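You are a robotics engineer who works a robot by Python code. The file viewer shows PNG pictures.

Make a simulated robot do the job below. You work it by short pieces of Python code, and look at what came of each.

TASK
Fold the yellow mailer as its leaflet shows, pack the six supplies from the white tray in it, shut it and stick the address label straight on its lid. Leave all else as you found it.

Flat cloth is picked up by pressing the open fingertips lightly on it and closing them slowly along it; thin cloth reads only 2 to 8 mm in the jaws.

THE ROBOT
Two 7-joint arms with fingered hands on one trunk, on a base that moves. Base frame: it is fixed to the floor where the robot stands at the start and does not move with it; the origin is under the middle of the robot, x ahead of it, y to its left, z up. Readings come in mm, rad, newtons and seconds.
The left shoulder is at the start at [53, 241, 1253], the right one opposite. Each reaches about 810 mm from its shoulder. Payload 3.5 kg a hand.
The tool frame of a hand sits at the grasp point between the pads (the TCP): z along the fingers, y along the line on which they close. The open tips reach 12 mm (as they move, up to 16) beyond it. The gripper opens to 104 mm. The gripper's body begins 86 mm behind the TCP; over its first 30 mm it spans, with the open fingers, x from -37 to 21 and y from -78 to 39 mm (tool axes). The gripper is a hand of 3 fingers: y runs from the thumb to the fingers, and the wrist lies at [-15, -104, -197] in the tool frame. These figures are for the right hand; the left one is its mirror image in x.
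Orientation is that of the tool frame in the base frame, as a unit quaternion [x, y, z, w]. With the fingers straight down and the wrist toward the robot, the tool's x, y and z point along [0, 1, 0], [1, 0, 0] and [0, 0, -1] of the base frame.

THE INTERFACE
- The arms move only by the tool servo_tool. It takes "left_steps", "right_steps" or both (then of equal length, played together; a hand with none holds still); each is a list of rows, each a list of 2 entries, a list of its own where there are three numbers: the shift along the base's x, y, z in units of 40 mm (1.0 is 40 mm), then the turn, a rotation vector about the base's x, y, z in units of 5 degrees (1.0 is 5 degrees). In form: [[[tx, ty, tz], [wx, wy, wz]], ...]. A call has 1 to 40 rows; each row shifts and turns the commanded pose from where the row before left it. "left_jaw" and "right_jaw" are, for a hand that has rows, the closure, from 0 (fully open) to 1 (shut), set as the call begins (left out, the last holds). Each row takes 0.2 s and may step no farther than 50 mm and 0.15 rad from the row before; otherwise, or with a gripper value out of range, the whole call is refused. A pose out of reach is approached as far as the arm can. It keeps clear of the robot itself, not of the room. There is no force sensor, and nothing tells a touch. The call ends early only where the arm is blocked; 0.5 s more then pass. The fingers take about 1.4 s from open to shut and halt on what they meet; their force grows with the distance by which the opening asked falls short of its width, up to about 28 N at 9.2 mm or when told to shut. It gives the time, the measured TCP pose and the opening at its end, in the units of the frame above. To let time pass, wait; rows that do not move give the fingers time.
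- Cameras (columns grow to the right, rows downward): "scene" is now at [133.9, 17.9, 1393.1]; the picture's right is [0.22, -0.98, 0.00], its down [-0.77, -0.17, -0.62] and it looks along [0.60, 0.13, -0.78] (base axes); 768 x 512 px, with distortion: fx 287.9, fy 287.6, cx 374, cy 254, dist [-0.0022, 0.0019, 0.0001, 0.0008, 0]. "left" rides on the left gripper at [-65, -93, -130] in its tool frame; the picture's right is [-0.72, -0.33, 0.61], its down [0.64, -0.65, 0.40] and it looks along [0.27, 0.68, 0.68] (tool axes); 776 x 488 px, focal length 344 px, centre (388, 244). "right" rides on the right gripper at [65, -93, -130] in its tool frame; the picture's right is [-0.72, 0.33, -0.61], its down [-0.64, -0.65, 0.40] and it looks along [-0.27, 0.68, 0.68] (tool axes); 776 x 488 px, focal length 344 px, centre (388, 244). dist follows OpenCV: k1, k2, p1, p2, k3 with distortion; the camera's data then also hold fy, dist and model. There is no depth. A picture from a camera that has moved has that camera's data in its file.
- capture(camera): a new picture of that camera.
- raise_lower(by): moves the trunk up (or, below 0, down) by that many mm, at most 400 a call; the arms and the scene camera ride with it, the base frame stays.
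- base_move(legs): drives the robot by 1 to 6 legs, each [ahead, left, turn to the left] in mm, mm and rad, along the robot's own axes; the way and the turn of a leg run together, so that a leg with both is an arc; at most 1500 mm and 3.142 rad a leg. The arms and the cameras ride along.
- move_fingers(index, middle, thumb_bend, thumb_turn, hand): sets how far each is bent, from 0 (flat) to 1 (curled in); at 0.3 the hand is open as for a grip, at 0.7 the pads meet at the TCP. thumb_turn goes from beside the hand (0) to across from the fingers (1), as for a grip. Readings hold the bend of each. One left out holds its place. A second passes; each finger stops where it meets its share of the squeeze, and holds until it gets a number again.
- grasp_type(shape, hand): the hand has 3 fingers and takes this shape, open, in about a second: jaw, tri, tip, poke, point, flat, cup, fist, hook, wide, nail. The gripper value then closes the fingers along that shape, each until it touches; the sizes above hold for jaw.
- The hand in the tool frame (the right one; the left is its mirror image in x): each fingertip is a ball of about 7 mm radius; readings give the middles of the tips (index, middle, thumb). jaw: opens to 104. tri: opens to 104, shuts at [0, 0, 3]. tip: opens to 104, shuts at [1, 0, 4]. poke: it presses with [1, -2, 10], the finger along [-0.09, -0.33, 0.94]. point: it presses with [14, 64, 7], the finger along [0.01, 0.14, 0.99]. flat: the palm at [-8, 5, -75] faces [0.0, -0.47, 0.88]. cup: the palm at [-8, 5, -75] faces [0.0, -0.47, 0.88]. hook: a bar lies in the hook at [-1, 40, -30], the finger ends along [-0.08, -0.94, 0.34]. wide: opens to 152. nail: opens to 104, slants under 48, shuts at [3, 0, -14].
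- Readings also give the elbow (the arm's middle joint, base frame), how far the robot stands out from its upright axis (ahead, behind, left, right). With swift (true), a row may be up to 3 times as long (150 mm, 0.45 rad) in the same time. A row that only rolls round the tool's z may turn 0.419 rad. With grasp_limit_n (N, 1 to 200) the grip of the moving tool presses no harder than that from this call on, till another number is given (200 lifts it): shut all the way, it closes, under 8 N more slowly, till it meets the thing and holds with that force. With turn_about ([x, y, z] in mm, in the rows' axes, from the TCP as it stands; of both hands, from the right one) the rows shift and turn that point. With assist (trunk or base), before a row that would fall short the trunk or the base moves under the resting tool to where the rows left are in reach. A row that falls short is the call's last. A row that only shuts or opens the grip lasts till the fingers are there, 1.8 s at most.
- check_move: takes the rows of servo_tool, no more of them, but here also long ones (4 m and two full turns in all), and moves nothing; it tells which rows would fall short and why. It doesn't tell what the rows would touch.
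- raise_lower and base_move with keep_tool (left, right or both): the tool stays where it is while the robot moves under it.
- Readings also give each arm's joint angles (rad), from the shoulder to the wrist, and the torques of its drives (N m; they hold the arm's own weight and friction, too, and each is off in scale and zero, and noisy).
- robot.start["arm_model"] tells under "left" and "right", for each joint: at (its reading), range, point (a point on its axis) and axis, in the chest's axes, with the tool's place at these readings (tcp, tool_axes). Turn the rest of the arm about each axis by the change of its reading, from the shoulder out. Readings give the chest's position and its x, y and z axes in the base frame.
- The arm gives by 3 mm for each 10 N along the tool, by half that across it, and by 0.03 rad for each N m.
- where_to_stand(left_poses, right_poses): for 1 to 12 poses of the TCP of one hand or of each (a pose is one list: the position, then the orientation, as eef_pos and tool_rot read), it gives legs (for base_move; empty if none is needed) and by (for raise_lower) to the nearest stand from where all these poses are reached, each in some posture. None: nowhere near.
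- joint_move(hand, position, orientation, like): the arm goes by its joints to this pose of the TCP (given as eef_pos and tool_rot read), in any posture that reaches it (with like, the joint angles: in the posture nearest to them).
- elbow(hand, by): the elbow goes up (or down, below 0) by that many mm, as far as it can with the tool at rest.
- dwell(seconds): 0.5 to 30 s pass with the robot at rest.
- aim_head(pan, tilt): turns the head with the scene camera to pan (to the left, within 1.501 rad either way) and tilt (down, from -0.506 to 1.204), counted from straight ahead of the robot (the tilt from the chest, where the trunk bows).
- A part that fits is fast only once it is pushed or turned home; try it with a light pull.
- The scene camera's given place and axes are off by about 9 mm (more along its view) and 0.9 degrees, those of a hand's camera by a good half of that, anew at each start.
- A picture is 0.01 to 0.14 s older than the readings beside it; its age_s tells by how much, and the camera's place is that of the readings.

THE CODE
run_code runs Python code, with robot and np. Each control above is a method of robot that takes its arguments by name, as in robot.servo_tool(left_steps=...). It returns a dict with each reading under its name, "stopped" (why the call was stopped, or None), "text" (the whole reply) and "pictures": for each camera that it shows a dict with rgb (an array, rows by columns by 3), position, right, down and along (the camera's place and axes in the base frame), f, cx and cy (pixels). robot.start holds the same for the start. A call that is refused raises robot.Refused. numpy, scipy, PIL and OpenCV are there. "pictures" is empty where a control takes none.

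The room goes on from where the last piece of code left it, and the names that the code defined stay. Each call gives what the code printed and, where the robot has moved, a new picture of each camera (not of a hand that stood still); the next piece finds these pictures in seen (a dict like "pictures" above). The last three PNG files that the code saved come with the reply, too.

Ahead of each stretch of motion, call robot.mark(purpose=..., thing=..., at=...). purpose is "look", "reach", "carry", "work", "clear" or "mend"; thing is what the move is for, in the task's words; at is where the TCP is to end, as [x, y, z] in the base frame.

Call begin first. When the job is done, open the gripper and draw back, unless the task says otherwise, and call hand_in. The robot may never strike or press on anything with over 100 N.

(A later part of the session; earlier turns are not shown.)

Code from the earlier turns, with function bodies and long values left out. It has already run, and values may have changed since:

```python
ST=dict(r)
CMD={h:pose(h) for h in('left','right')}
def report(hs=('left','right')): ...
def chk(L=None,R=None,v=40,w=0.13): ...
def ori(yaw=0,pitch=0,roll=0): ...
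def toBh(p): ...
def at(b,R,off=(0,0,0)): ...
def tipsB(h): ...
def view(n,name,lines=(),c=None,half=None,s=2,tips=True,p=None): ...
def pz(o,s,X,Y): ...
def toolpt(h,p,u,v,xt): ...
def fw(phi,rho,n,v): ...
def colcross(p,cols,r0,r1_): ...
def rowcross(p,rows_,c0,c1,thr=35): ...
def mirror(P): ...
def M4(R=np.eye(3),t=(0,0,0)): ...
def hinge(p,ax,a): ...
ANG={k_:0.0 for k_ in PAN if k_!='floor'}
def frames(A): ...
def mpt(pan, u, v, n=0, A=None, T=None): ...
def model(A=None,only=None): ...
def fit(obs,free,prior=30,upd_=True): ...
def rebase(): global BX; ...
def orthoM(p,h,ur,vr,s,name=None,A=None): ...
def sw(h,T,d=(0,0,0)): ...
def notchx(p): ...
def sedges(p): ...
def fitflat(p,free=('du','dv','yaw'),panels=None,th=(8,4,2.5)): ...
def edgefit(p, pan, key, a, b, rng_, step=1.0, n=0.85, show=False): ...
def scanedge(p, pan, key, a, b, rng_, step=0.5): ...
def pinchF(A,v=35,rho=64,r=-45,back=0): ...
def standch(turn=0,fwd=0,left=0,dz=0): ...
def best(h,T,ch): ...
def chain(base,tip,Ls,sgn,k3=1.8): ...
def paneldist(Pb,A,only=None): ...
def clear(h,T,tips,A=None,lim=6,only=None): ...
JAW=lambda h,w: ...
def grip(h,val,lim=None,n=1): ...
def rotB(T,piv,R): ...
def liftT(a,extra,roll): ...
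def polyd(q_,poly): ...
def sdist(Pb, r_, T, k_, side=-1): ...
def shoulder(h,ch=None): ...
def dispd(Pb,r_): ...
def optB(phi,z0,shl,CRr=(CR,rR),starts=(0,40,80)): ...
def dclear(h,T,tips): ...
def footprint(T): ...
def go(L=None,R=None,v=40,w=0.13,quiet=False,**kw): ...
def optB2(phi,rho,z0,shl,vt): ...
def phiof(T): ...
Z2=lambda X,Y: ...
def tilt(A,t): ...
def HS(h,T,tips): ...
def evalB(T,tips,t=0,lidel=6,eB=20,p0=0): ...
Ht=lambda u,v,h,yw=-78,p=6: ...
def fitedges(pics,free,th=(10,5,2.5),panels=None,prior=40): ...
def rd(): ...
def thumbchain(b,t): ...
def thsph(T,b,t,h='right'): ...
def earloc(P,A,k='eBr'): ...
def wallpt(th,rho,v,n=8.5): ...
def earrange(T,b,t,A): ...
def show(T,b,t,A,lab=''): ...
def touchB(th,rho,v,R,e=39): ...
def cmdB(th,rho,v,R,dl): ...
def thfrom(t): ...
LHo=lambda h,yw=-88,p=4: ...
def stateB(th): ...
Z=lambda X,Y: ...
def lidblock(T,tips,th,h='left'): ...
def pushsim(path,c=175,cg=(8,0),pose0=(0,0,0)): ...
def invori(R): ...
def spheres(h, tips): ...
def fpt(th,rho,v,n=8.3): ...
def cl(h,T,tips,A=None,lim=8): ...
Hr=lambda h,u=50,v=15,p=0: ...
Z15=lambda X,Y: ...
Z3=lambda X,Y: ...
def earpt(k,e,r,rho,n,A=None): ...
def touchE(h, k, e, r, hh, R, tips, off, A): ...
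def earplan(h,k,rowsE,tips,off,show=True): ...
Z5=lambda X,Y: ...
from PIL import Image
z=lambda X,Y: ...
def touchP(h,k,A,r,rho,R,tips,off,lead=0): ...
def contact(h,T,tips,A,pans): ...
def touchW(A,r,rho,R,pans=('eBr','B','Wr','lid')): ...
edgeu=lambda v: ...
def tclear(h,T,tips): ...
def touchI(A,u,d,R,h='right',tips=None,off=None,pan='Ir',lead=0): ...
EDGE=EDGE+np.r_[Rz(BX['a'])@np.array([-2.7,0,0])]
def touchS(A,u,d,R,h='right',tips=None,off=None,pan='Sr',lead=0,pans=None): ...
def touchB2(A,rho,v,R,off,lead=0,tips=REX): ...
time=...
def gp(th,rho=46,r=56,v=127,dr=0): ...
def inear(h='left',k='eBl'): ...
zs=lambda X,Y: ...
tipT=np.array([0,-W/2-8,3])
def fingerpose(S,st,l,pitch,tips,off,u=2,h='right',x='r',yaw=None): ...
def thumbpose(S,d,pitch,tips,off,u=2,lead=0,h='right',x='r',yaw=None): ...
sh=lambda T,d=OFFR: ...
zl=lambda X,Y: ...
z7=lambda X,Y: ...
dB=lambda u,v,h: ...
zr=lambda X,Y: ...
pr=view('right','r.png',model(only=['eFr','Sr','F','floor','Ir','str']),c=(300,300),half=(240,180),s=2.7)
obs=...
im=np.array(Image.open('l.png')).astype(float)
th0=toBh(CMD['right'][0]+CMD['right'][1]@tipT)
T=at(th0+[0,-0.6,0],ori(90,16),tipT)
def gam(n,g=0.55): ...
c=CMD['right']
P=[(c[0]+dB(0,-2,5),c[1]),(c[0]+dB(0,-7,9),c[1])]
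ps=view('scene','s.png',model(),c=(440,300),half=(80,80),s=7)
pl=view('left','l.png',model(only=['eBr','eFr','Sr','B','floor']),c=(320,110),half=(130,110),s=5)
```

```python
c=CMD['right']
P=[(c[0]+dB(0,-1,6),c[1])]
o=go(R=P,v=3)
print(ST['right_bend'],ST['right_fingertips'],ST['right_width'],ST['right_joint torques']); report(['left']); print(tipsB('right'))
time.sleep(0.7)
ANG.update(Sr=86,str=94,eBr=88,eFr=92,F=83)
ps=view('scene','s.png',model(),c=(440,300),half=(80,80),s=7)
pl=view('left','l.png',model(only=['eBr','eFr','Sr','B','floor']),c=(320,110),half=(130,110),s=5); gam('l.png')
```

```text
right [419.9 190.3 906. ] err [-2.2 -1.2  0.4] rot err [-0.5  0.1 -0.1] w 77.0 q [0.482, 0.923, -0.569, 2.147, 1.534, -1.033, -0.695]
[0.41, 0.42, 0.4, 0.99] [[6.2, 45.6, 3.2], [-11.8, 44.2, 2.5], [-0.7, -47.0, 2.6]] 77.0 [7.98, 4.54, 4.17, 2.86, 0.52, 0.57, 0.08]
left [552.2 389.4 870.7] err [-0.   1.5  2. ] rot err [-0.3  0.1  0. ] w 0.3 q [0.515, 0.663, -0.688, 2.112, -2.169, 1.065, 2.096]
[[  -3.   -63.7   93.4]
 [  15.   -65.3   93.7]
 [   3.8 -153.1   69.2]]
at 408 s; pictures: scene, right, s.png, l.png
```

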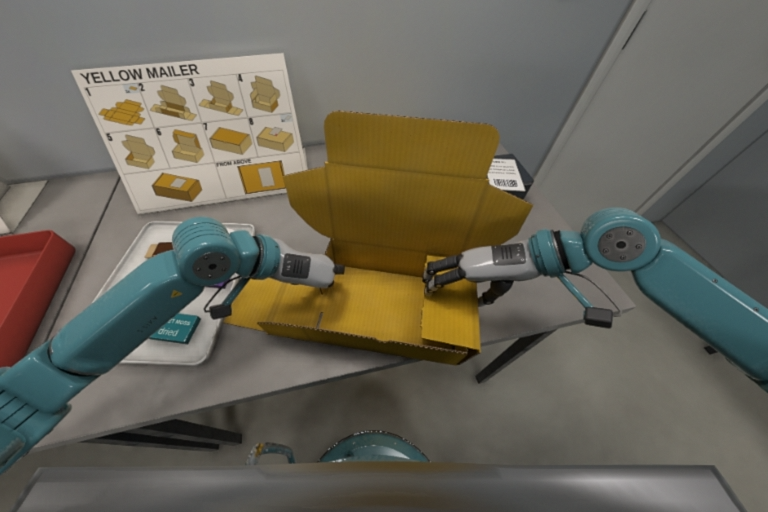

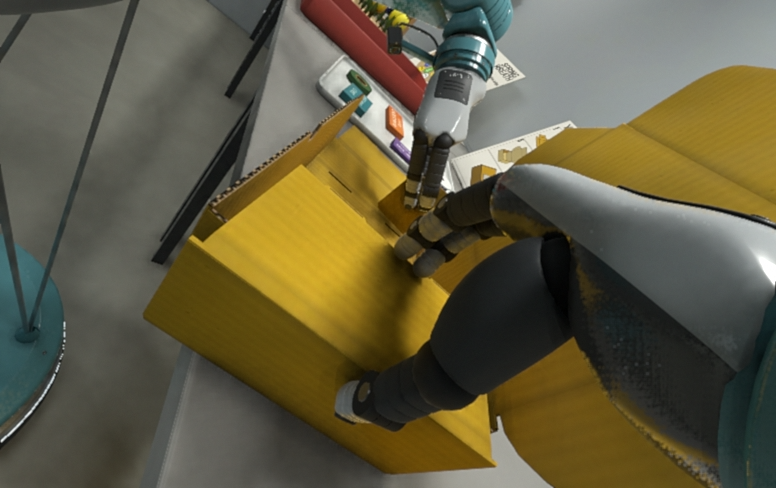

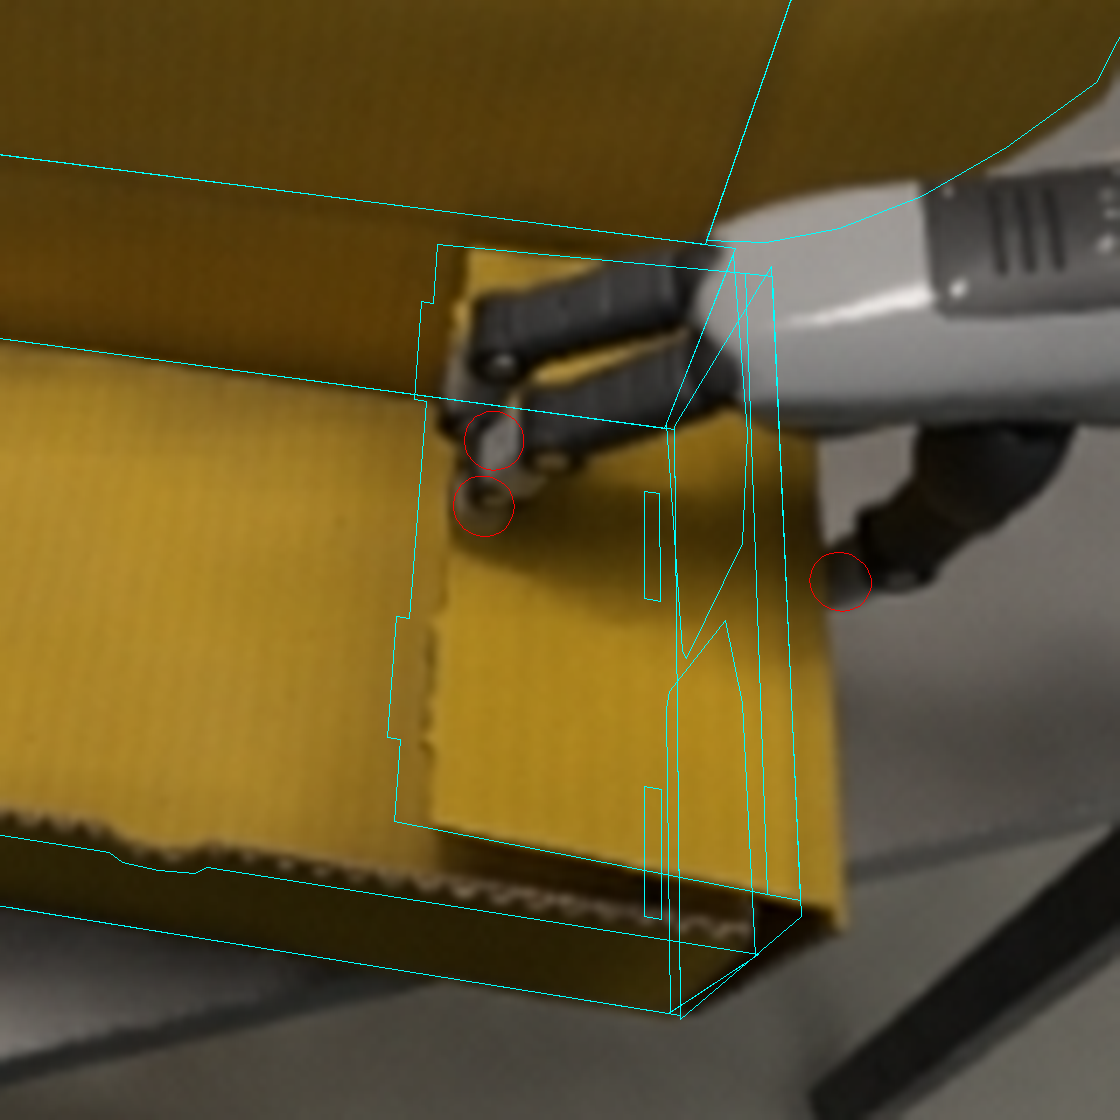

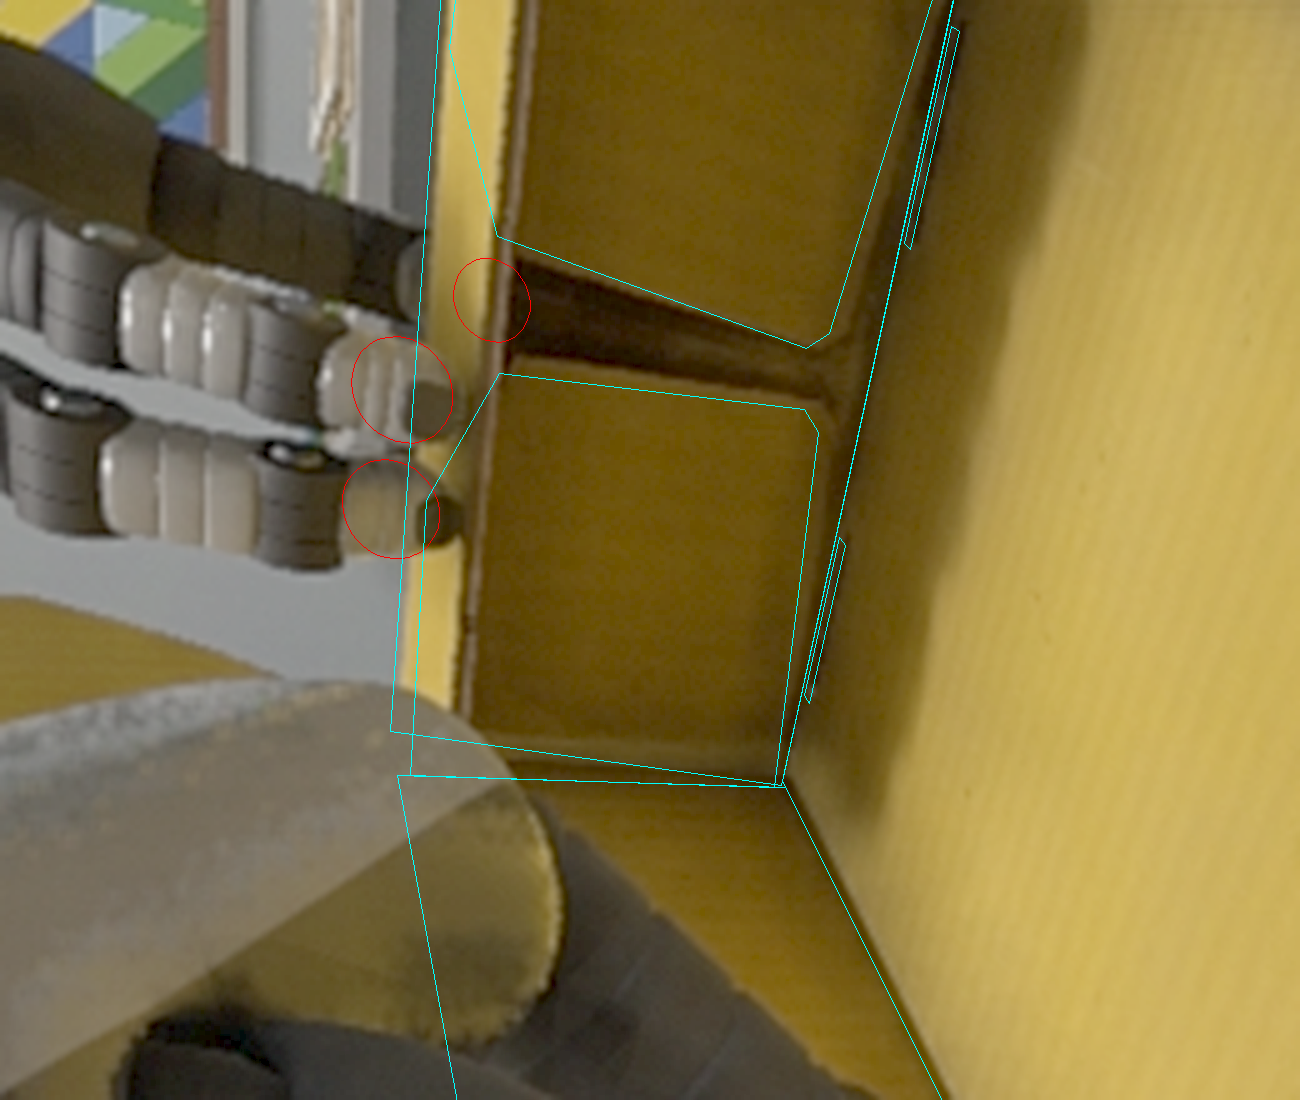

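```python
def pinchpose(h,th,tp,u,yaw=None,err=None):
    s_=1 if h=='right' else -1; d=np.array(tp,float)-th; w=np.linalg.norm(d)-15; p=np.degrees(np.arctan2(d[1],s_*d[0]))
    T=at((u,th[0],th[1]),ori(90*s_ if yaw is None else yaw,p+0.6),(0,-w/2-8,3))
    if err is not None: T=(T[0]-err,T[1])
    return T,w,p
ER=np.array([-2.1,-0.6,0.3])
for th,tp in [((-141,58),(-66,93.5)),((-140.5,50),(-67,69.6)),((-140.5,42),(-77.4,50.3)),((-140.5,36),(-92.6,37.7)),((-140,34),(-105.4,34.3)),((-140,33),(-117,33))]:
    T,w,p=pinchpose('right',th,tp,3); A=dict(ANG); A['Sr']=89
    tips=[JAW('right',w)[0],JAW('right',w)[1],(0.7-0.4*w/104,1,np.nan)]
    print(round(w),round(p),contact('right',T,tips,A,('Sr',)),sw('right',T)[0],contact('right',T,tips,A,('lid','Wr','B')))
T,w,p=pinchpose('right',(-141,58),(-66,93.5),3,err=ER)
robot.mark(purpose='work',thing='right inner wall of the mailer',at=T[0].tolist())
o=go(R=[T],v=4,w=0.045,right_jaw=1-w/104)
print(ST['right_bend'],ST['right_fingertips'],ST['right_width'],ST['right_joint torques']); report(['left']); print(tipsB('right'))
time.sleep(0.5)
ANG.update(Sr=88.5,str=90,eBr=90,eFr=92,F=85)
ps=view('scene','s.png',model(),c=(440,300),half=(80,80),s=7)
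pl=view('left','l.png',model(only=['eBr','eFr','Sr','B','floor']),c=(320,110),half=(130,110),s=5); gam('l.png')
```

```text
68 25 (0.2, 'Sr', 'th3', array([   3., -185.,   -8.])) 346 (54.6, 'Wr', 'wrist', array([ 265., -223.,   83.]))
61 15 (0.2, 'Sr', 'th3', array([   3., -177.,   -8.])) 338 (50.4, 'Wr', 'wrist', array([ 268., -201.,   85.]))
49 7 (0.5, 'Sr', 'th3', array([   3., -169.,   -9.])) 337 (48.7, 'Wr', 'wrist', array([ 284., -215.,   86.]))
33 2 (0.9, 'Sr', 'th3', array([   3., -163.,   -9.])) 336 (47.1, 'Wr', 'wrist', array([ 284., -207.,   87.]))
20 0 (0.5, 'Sr', 'th3', array([   3., -162.,   -8.])) 336 (47.3, 'Wr', 'wrist', array([ 283., -208.,   86.]))
8 0 (0.5, 'Sr', 'th3', array([   3., -161.,   -9.])) 336 (47.9, 'Wr', 'wrist', array([ 283., -212.,   86.]))
right [420.9 193.4 900.5] err [-2.8 -1.1  0. ] rot err [-0.6 -0.1 -0.3] w 40.4 q [0.335, 0.918, -0.482, 2.082, 1.723, -0.92, -0.949]
[0.57, 0.55, 0.55, 1.0] [[5.4, 25.5, 3.0], [-11.0, 26.7, 4.5], [0.5, -26.8, 3.7]] 40.4 [7.46, 4.51, 3.72, 3.64, 0.52, 0.77, 0.07]
left [553.1 388.1 870.6] err [0.9 0.2 1.9] rot err [-0.1 -0.1  0.2] w 0.3 q [0.515, 0.663, -0.688, 2.11, -2.173, 1.065, 2.096]
[[  -2.7  -81.    87. ]
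 [  13.7  -79.3   86.3]
 [   2.1 -127.9   64. ]]
at 409 s; pictures: scene, right, s.png, l.png
```

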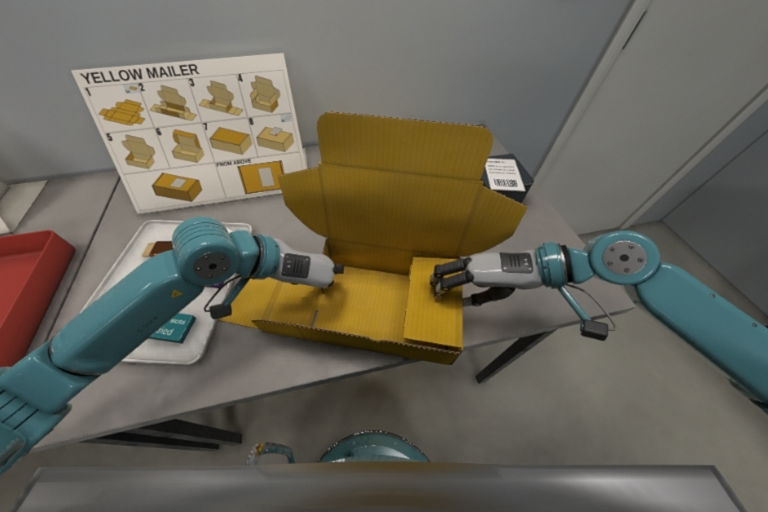

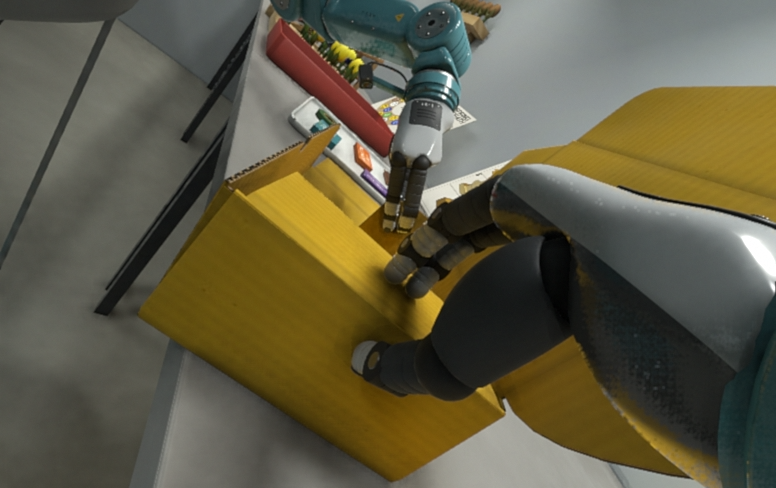

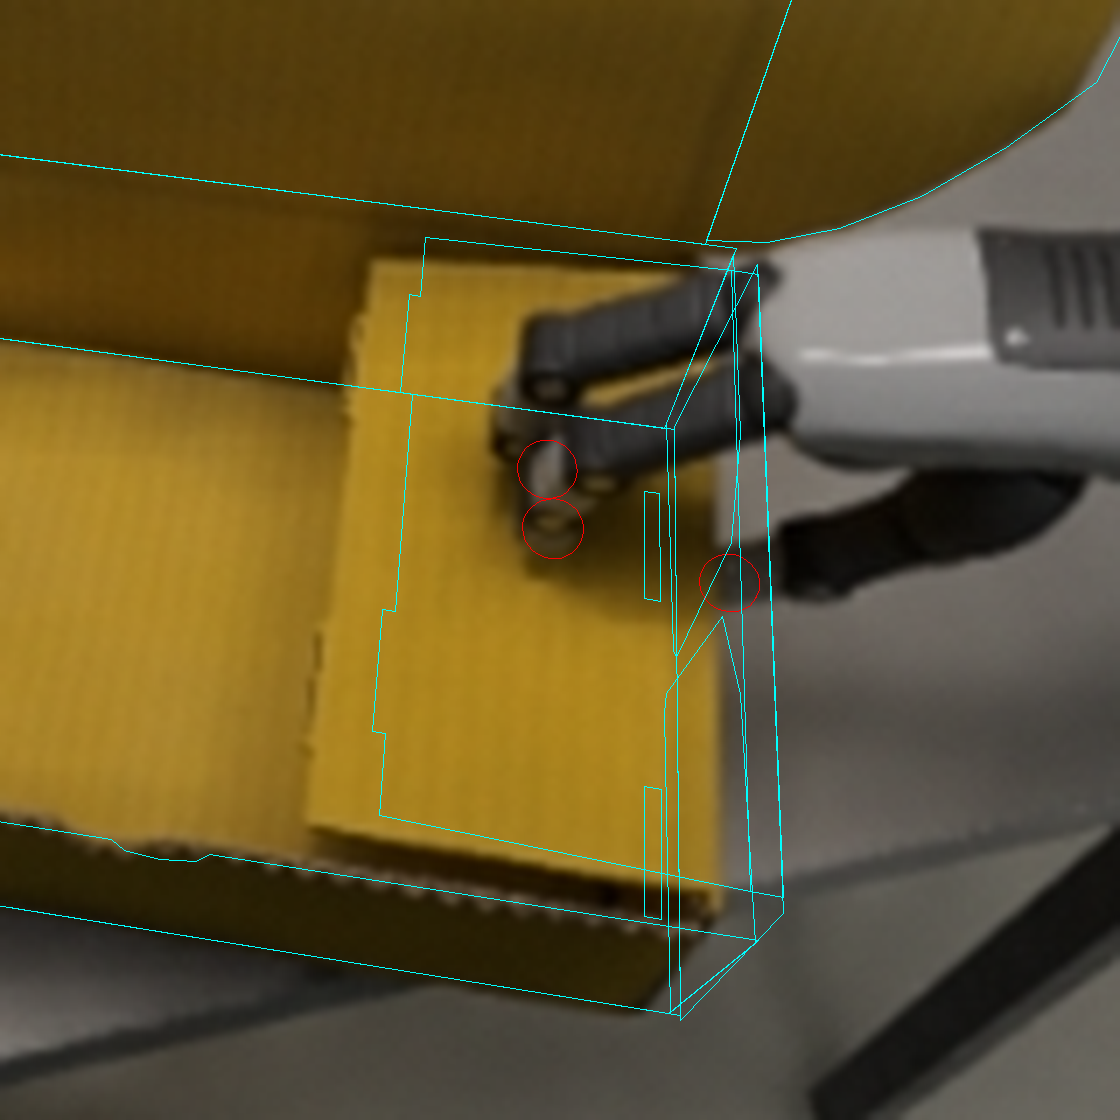

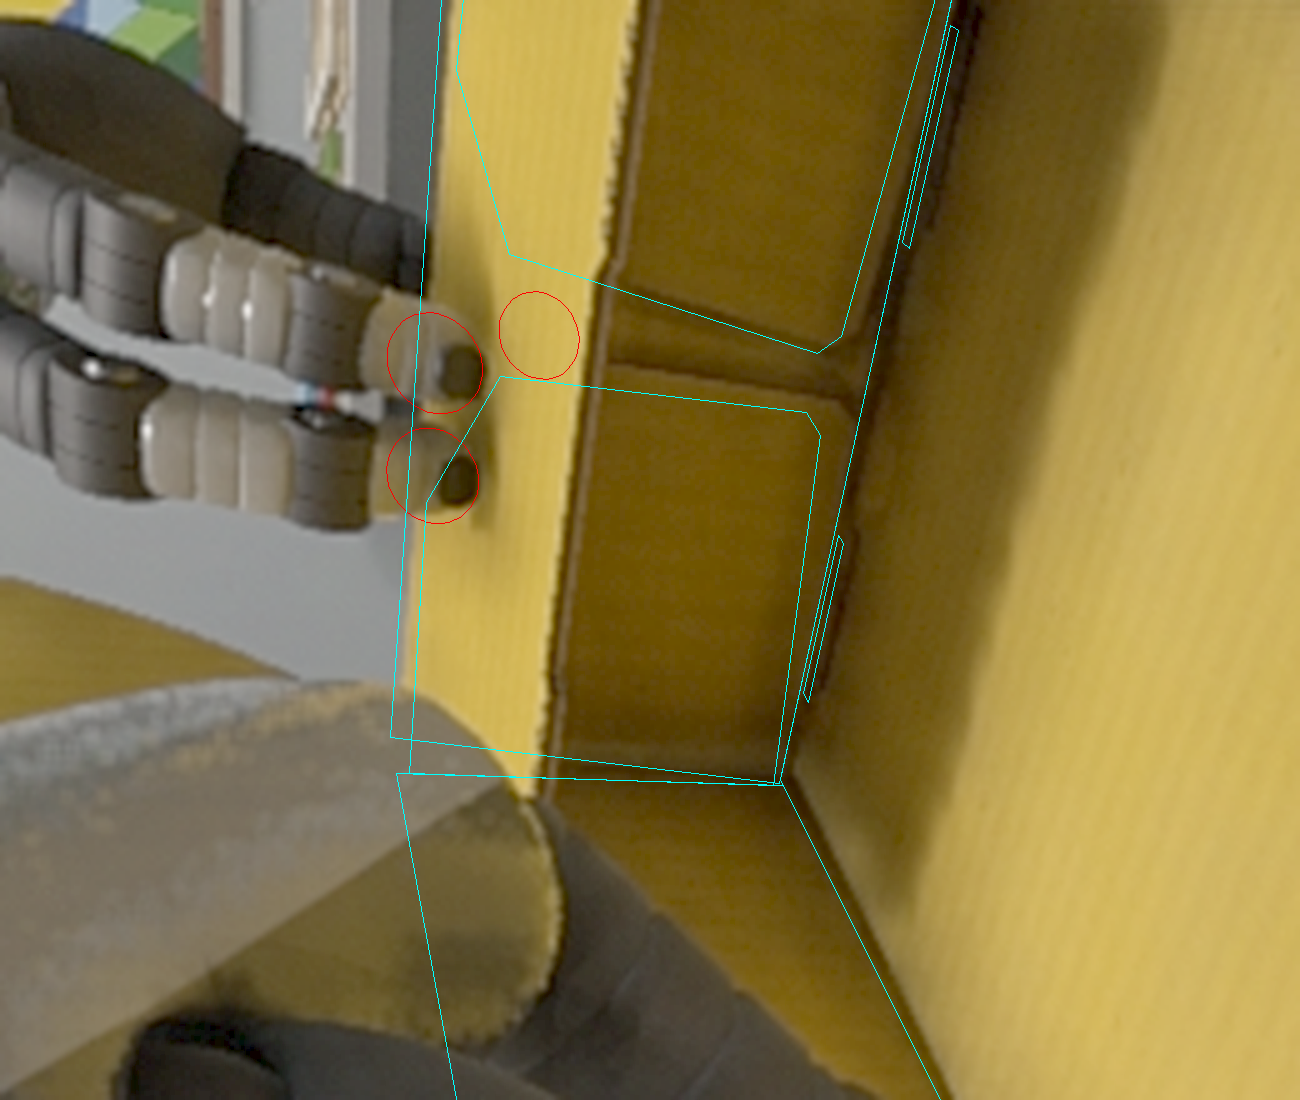

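```python
print(w,1-w/104); print(o['text'][:1500])
ps=view('scene','s.png',[],c=(360,240),half=(260,150),s=2.6,tips=False)
pr=view('right','r.png',[],c=(300,300),half=(240,180),s=2.7)
```

```text
67.97740656347365 0.3463710907358303
time_s: 409.4
left_eef_pos: [553.1, 388.1, 870.6]
left_tool_rot: [0.932, -0.223, 0.277, 0.067]
left_width: 0.3
left_shape: jaw
left_bend: [0.7, 0.71, 0.68, 1.0]
left_fingertips: [[-6.3, 1.7, 4.5], [9.5, 2.3, 3.4], [-1.1, -8.9, 1.9]]
left_joint angles: [0.515, 0.663, -0.688, 2.11, -2.173, 1.065, 2.096]
left_joint torques: [8.22, 2.3, 2.89, 1.49, 0.45, -0.12, 0.39]
left_elbow: [400.3, 774.5, 977.4]
right_eef_pos: [420.9, 193.4, 900.5]
right_tool_rot: [0.231, 0.948, 0.213, 0.055]
right_width: 40.4
right_shape: jaw
right_bend: [0.57, 0.55, 0.55, 1.0]
right_fingertips: [[5.4, 25.5, 3.0], [-11.0, 26.7, 4.5], [0.5, -26.8, 3.7]]
right_joint angles: [0.335, 0.918, -0.482, 2.082, 1.723, -0.92, -0.949]
right_joint torques: [7.46, 4.51, 3.72, 3.64, 0.52, 0.77, 0.07]
right_elbow: [84.2, -53.2, 1016.4]
right joints allow a turn about the tool's z of: [1.222, -2.967]
trunk travel left (down, up): [-295.0, 459.0]
robot x, y, heading: [105.5, 436.2, -0.312]
stands out: [463.0, 240.0, 486.0, 550.0]
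chest position: [149.4, 420.8, 1202.1]
chest axes: [[0.9439, -0.3034, -0.1307], [0.306, 0.952, 0.0001], [0.1244, -0.0401, 0.9914]]
head pan, tilt: [-0.002, 0.948]
at 409 s; pictures: s.png, r.png
```

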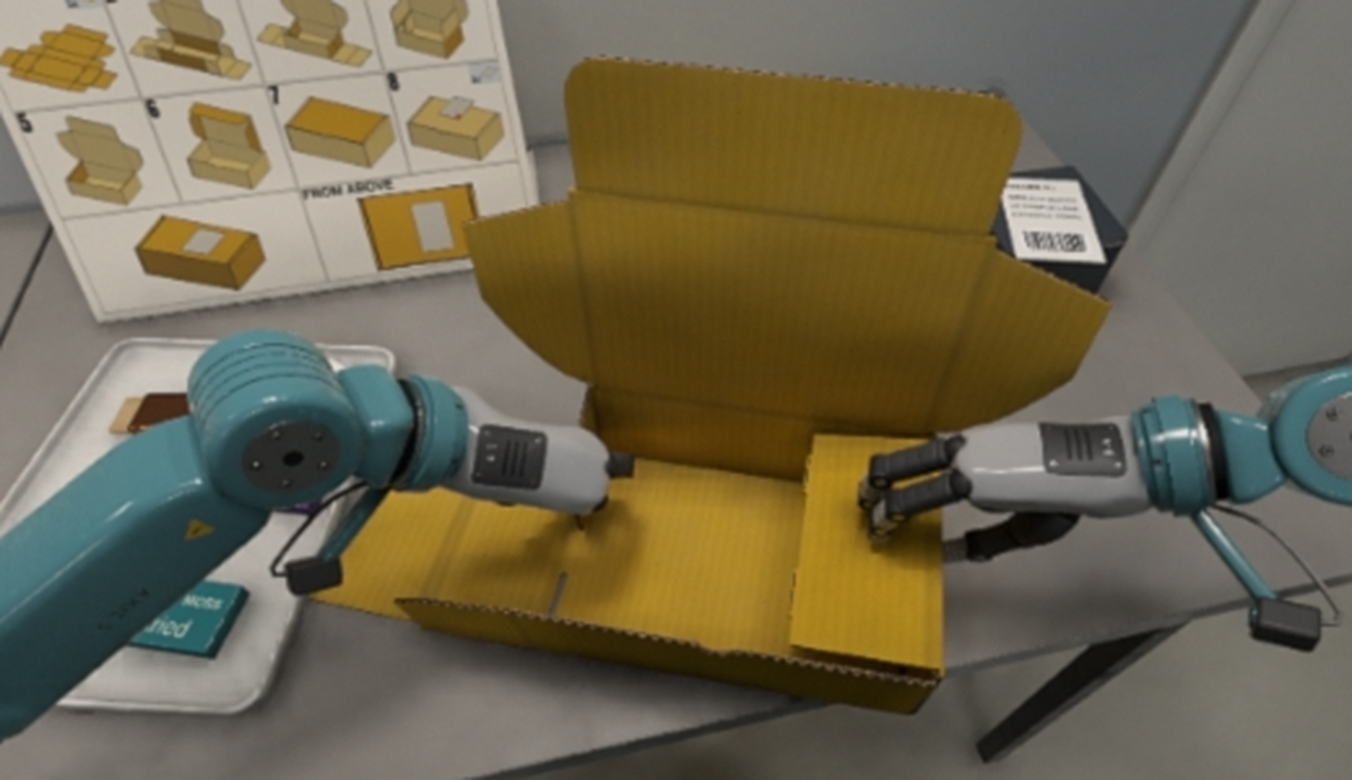

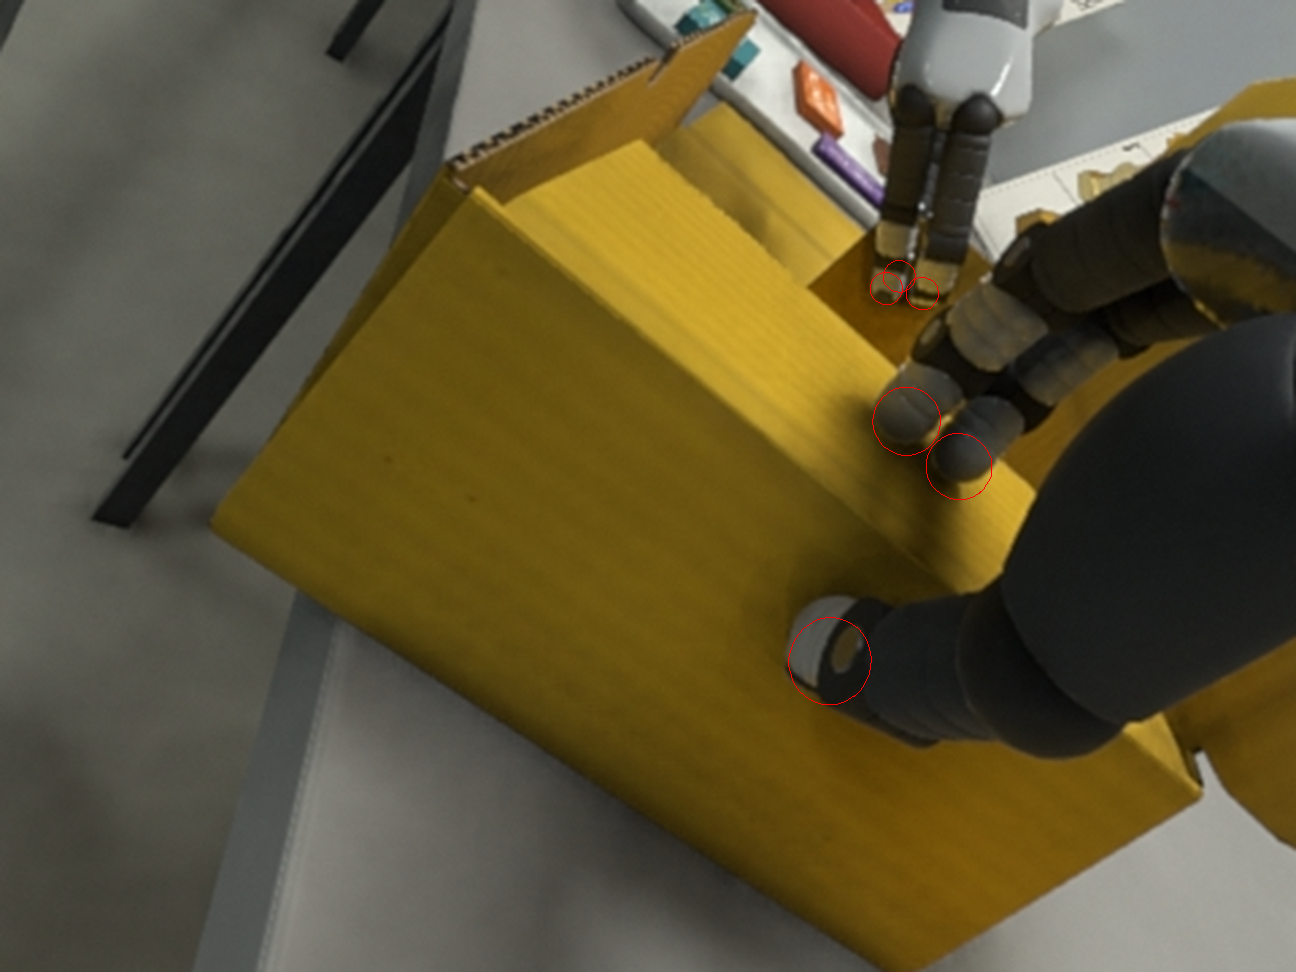

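```python
z26=lambda X,Y: pz((100,90),2.6,X,Y)
ANG.update(dv=9,str=100,Sr=90)
obs=[(ps,z26(568,189),('lid',332,120)),(ps,z26(996,240),('lid',332,-120)),(ps,z26(463,224),('Wl',300,193.5)),(ps,z26(1111,304),('Wr',300,-193.5)),
(ps,z26(587,383),('B',168,128)),(ps,z26(815,435),('Ir',79,-302)),(ps,z26(790,646),('Ir',-79,-302)),(ps,z26(940,682),('F',-168,-128)),(ps,z26(915,713),('floor',-85,-131)),
(ps,z26(397,601),('eFl',-162,184)),(ps,z26(305,598),('Il',-79,302)),(ps,z26(564,573),('floor',-27.5,124)),(ps,z26(943,668),('Sr',-86,-215)),
(pr,zr(475,187),('Sr',-86,-215,-0.85)),(pr,zr(641,141),('Ir',-79,-302,-0.85)),(pr,zr(211,522),('Sr',-86,-131,-0.85)),(pr,zr(447,163),('F',-168,-128,-0.85)),(pr,zr(1201,795),('Sr',86,-215,-0.85)),(pr,zr(724,103),('Il',-79,302))]
fit(obs,['du','dv','yaw','F','B','lid','Sr','str'],prior=100)
rebase(); E=toBh(EDGE); print(tipsB('right'),tipsB('left'))
view('scene','s.png',model(),c=(360,240),half=(260,150),s=2.6,p=ps)
```

```text
{'du': -1.2, 'dv': 12.1, 'yaw': -1.2, 'F': 85.7, 'B': 86.1, 'lid': 0.0, 'Sr': 90.4, 'str': 95.9} res [0.4 1.2 1.6 0.8 0.2 0.5 1.  2.8 2.9 8.8 0.7 1.  4.3 2.  0.1 1.1 0.6 0.6 1. ]
{'o': array([471.19, 299.57,   0.  ]), 'a': -28.357049092216137}
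[[   0.3  -93.1   87. ]
 [  16.7  -91.1   86.3]
 [   6.1 -139.9   64. ]] [[ 27.3 115.   41.7]
 [ 39.9 114.8  51.2]
 [ 29.9 125.7  46.7]]
at 409 s; pictures: s.png
```

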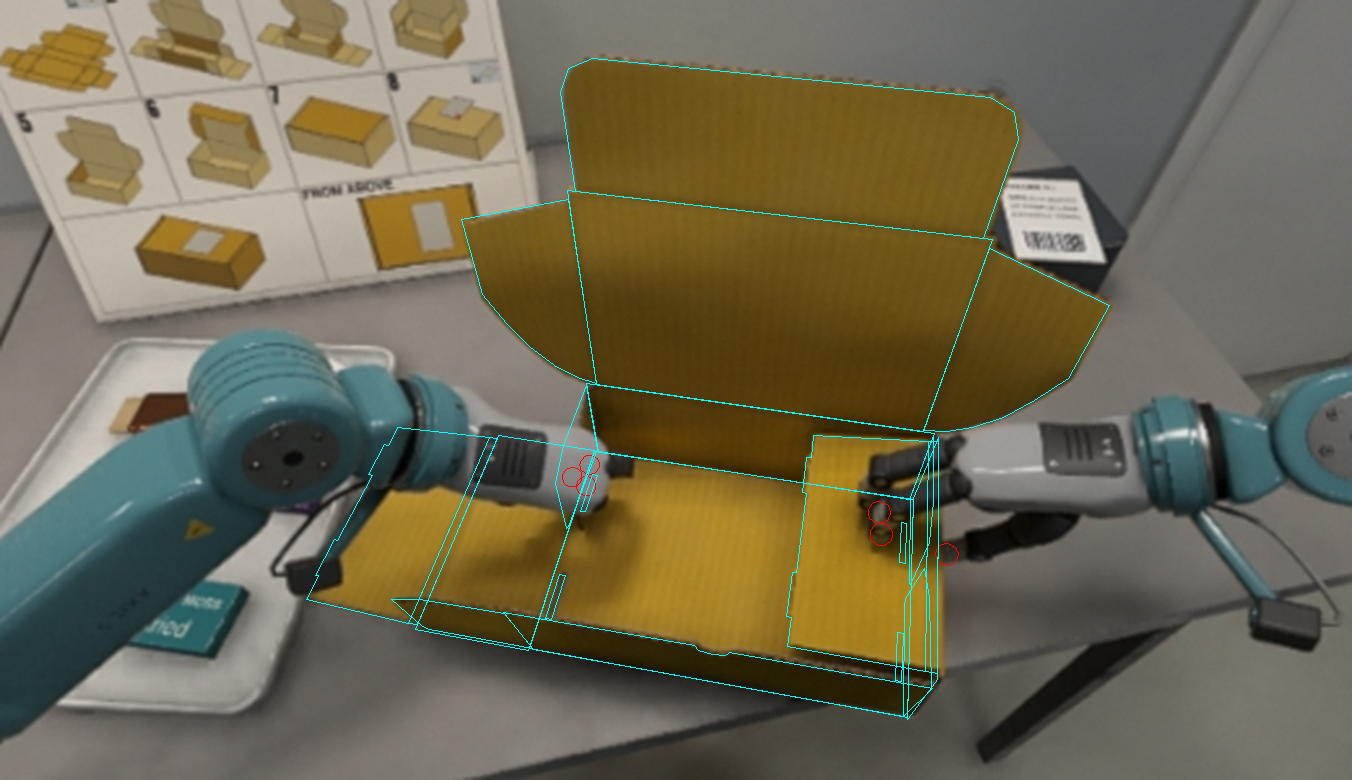

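```python
tipT=np.array([0.5,-26.8,3.7])
P=[sh(at((6,v_,h_),ori(90,p_),tipT),-ER) for v_,h_,p_ in((-142,58,14),(-141,48,6),(-140.5,38,2))]
o=chk(R=P,v=5,w=0.045)
if 'every row' in o['text']:
    robot.mark(purpose='work',thing='right inner wall of the mailer',at=P[-1][0].tolist())
    o=go(R=P,v=5,w=0.045)
    print(ST['right_bend'],ST['right_fingertips'],ST['right_width'],ST['right_joint torques']); report(['left']); print(tipsB('right'))
    time.sleep(0.5)
    ANG.update(Sr=89.5,str=140,Ir=3,eBr=90,eFr=90,F=88,B=88)
    ps=view('scene','s.png',model(),c=(440,300),half=(80,80),s=7)
    pl=view('left','l.png',model(only=['Ir','Sr','B','floor']),c=(320,110),half=(130,110),s=5); gam('l.png')
```

```text
every row is in reach
right fingertips at the last pose, as now bent (base frame): [[430.0, 223.0, 861.0], [446.0, 216.0, 861.0], [409.0, 174.0, 861.0]]
right [422.5 198.  865.2] err [-2.4  1.1  1.2] rot err [-0.2  0.1 -0. ] w 66.7 q [0.6, 0.812, -0.742, 2.126, 1.239, -1.203, -0.48]
[0.44, 0.44, 0.45, 0.99] [[5.8, 40.4, 4.4], [-10.8, 41.3, 3.7], [0.4, -42.3, 3.6]] 66.7 [7.2, 4.95, 3.56, 2.81, 0.07, 0.13, 0.08]
left [552.9 388.3 870.2] err [0.7 0.4 1.5] rot err [-0.2  0.1  0. ] w 0.3 q [0.513, 0.663, -0.688, 2.11, -2.173, 1.065, 2.096]
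[[  -0.4  -72.    40.4]
 [  16.2  -71.1   41.1]
 [   5.  -154.7   38.6]]
at 412 s; pictures: scene, right, s.png, l.png
```

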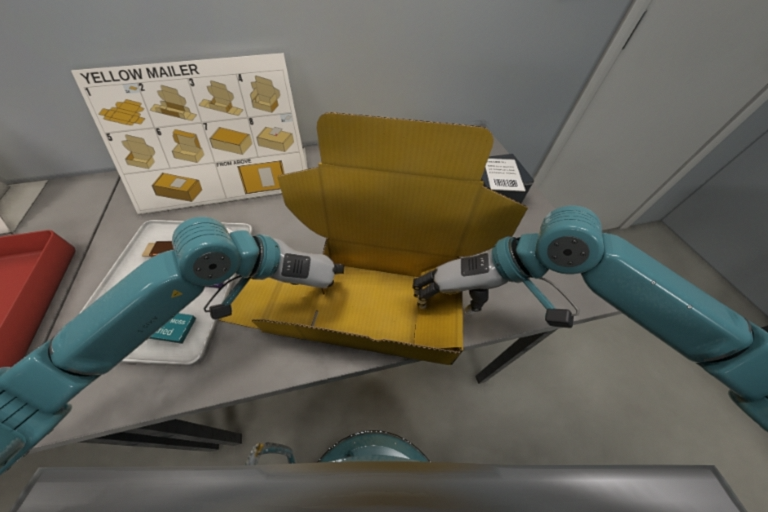

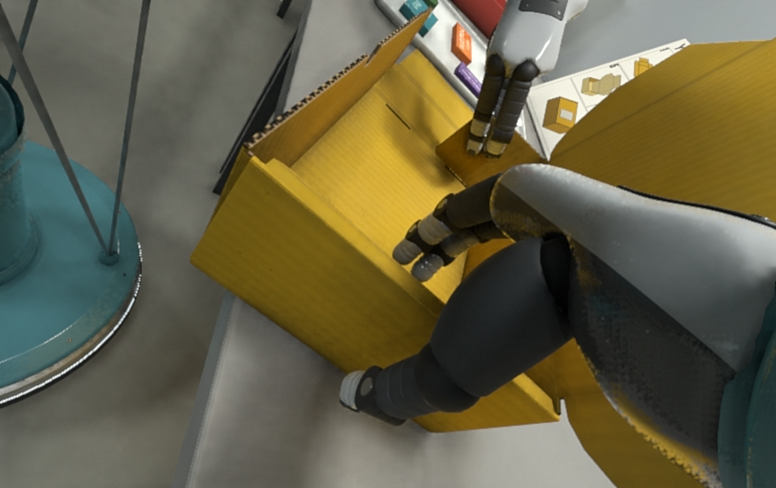

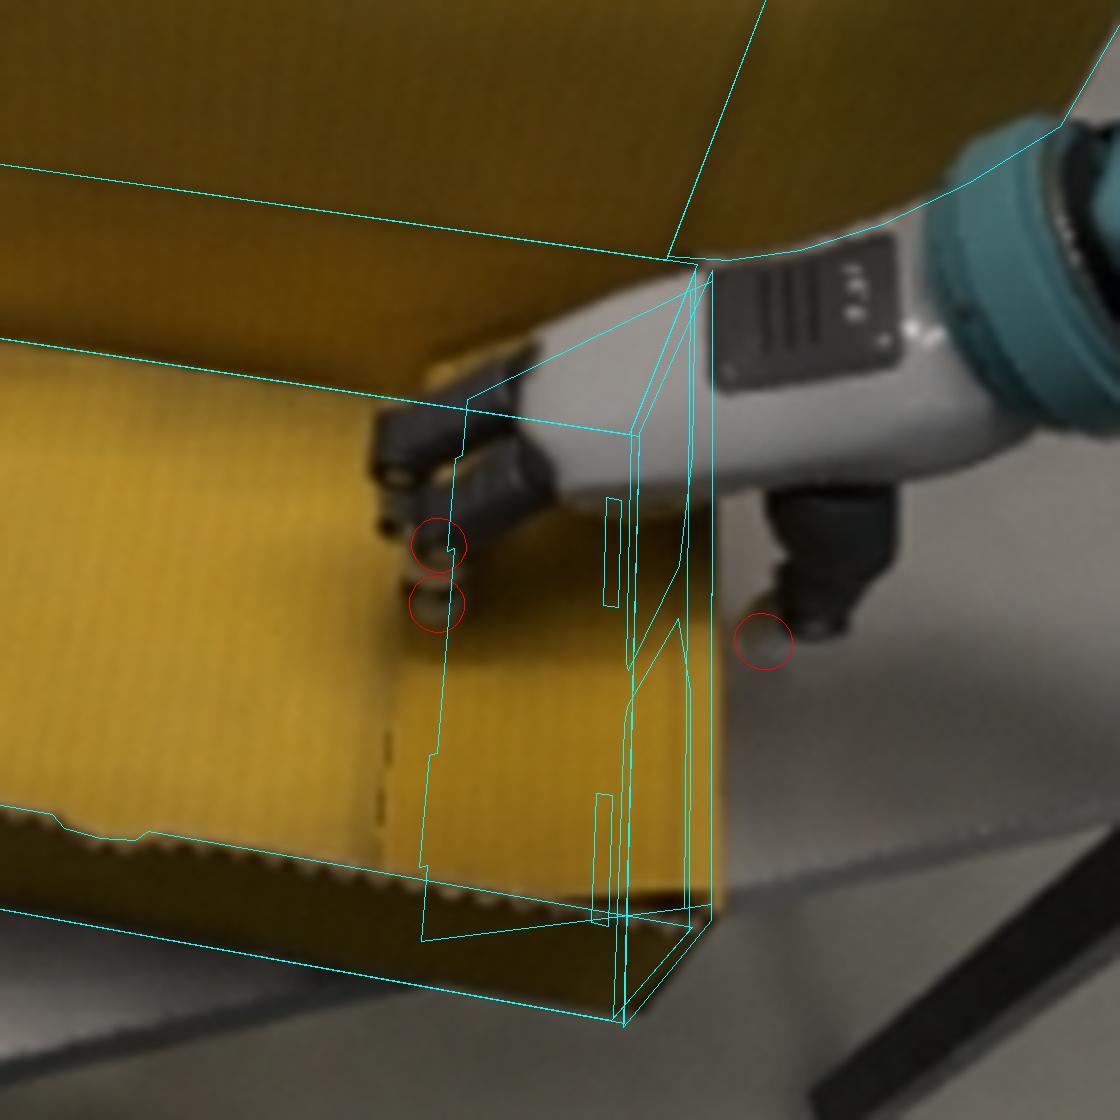

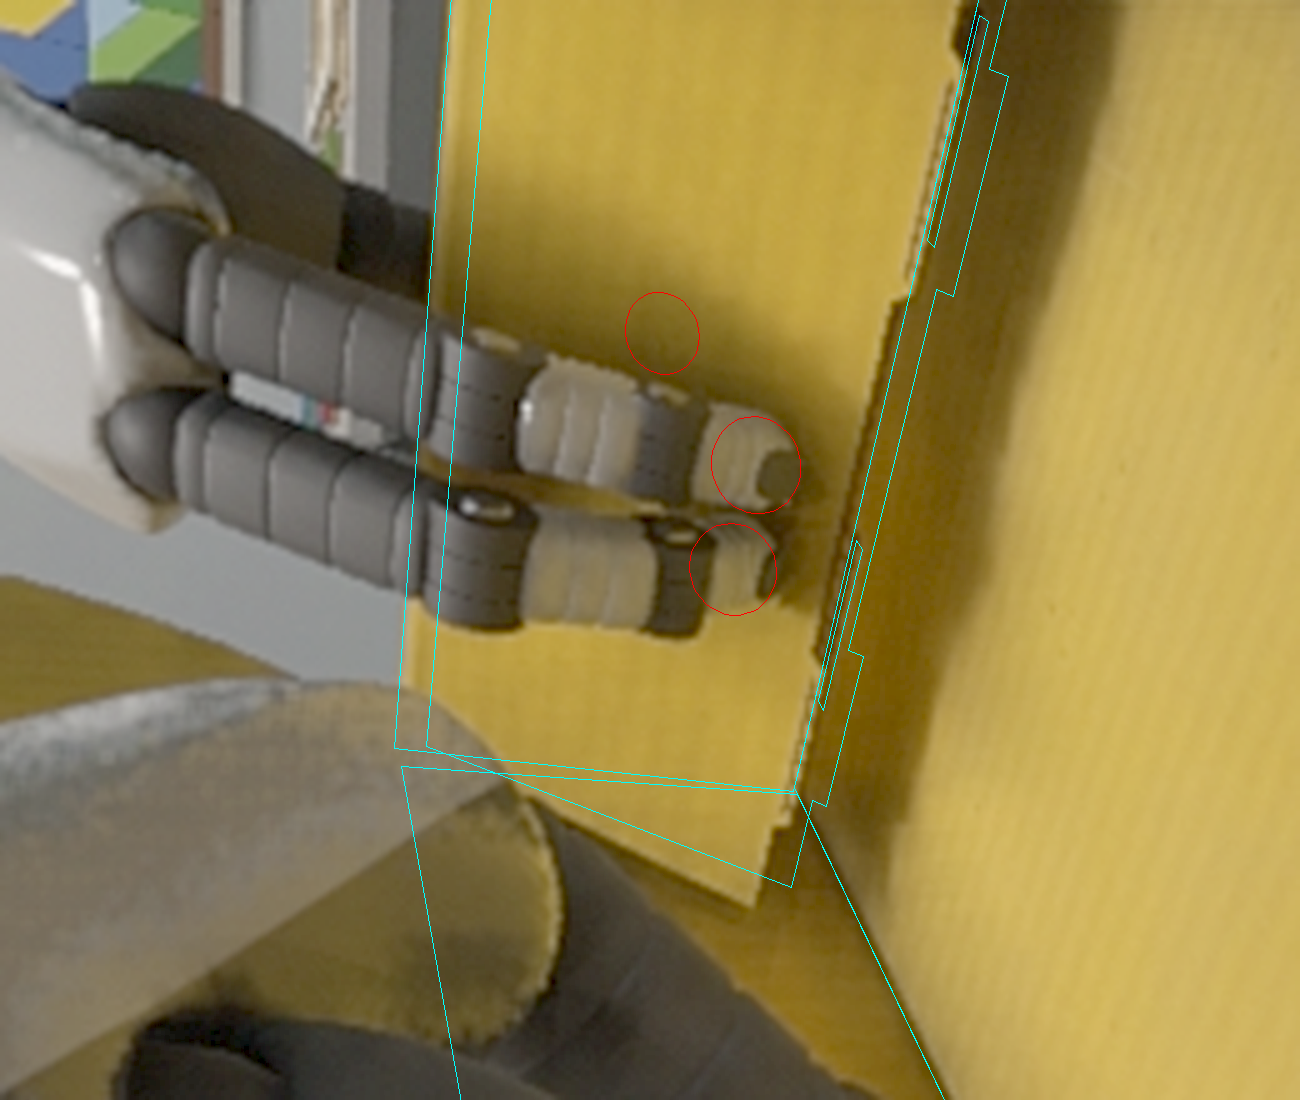

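```python
T=sh(at((6,-126.8,35),ori(90,0)),-ER)
robot.mark(purpose='work',thing='right inner wall of the mailer',at=T[0].tolist())
o=go(R=[T,T,T,T,T],v=5,w=0.045,right_jaw=1.0,grasp_limit_n=200)
print(ST['right_bend'],ST['right_fingertips'],ST['right_width'],ST['right_joint torques']); report(['left']); print(tipsB('right'))
time.sleep(0.5)
ANG.update(Sr=90,str=100,Ir=80,eBr=90,eFr=90,F=88,B=88)
ps=view('scene','s.png',model(),c=(440,300),half=(80,80),s=7)
pl=view('left','l.png',[],c=(320,110),half=(130,110),s=5); gam('l.png')
```

```text
right [417.1 185.8 856.7] err [-1.2  0.1  0.3] rot err [-0.3  0.2 -0. ] w 55.0 q [0.593, 0.833, -0.747, 2.119, 1.232, -1.211, -0.492]
[0.44, 0.44, 0.53, 1.0] [[6.8, 40.4, 4.0], [-10.8, 41.3, 3.7], [-0.2, -25.2, 3.2]] 55.0 [7.59, 4.73, 3.75, 2.7, 0.23, 0.02, 0.06]
left [552.7 388.  870.1] err [0.5 0.1 1.4] rot err [-0.2  0.1  0. ] w 0.3 q [0.513, 0.663, -0.688, 2.108, -2.171, 1.065, 2.094]
[[  -0.3  -85.4   30.7]
 [  17.3  -84.5   31. ]
 [   6.6 -151.    32. ]]
at 415 s; pictures: scene, right, s.png, l.png
```

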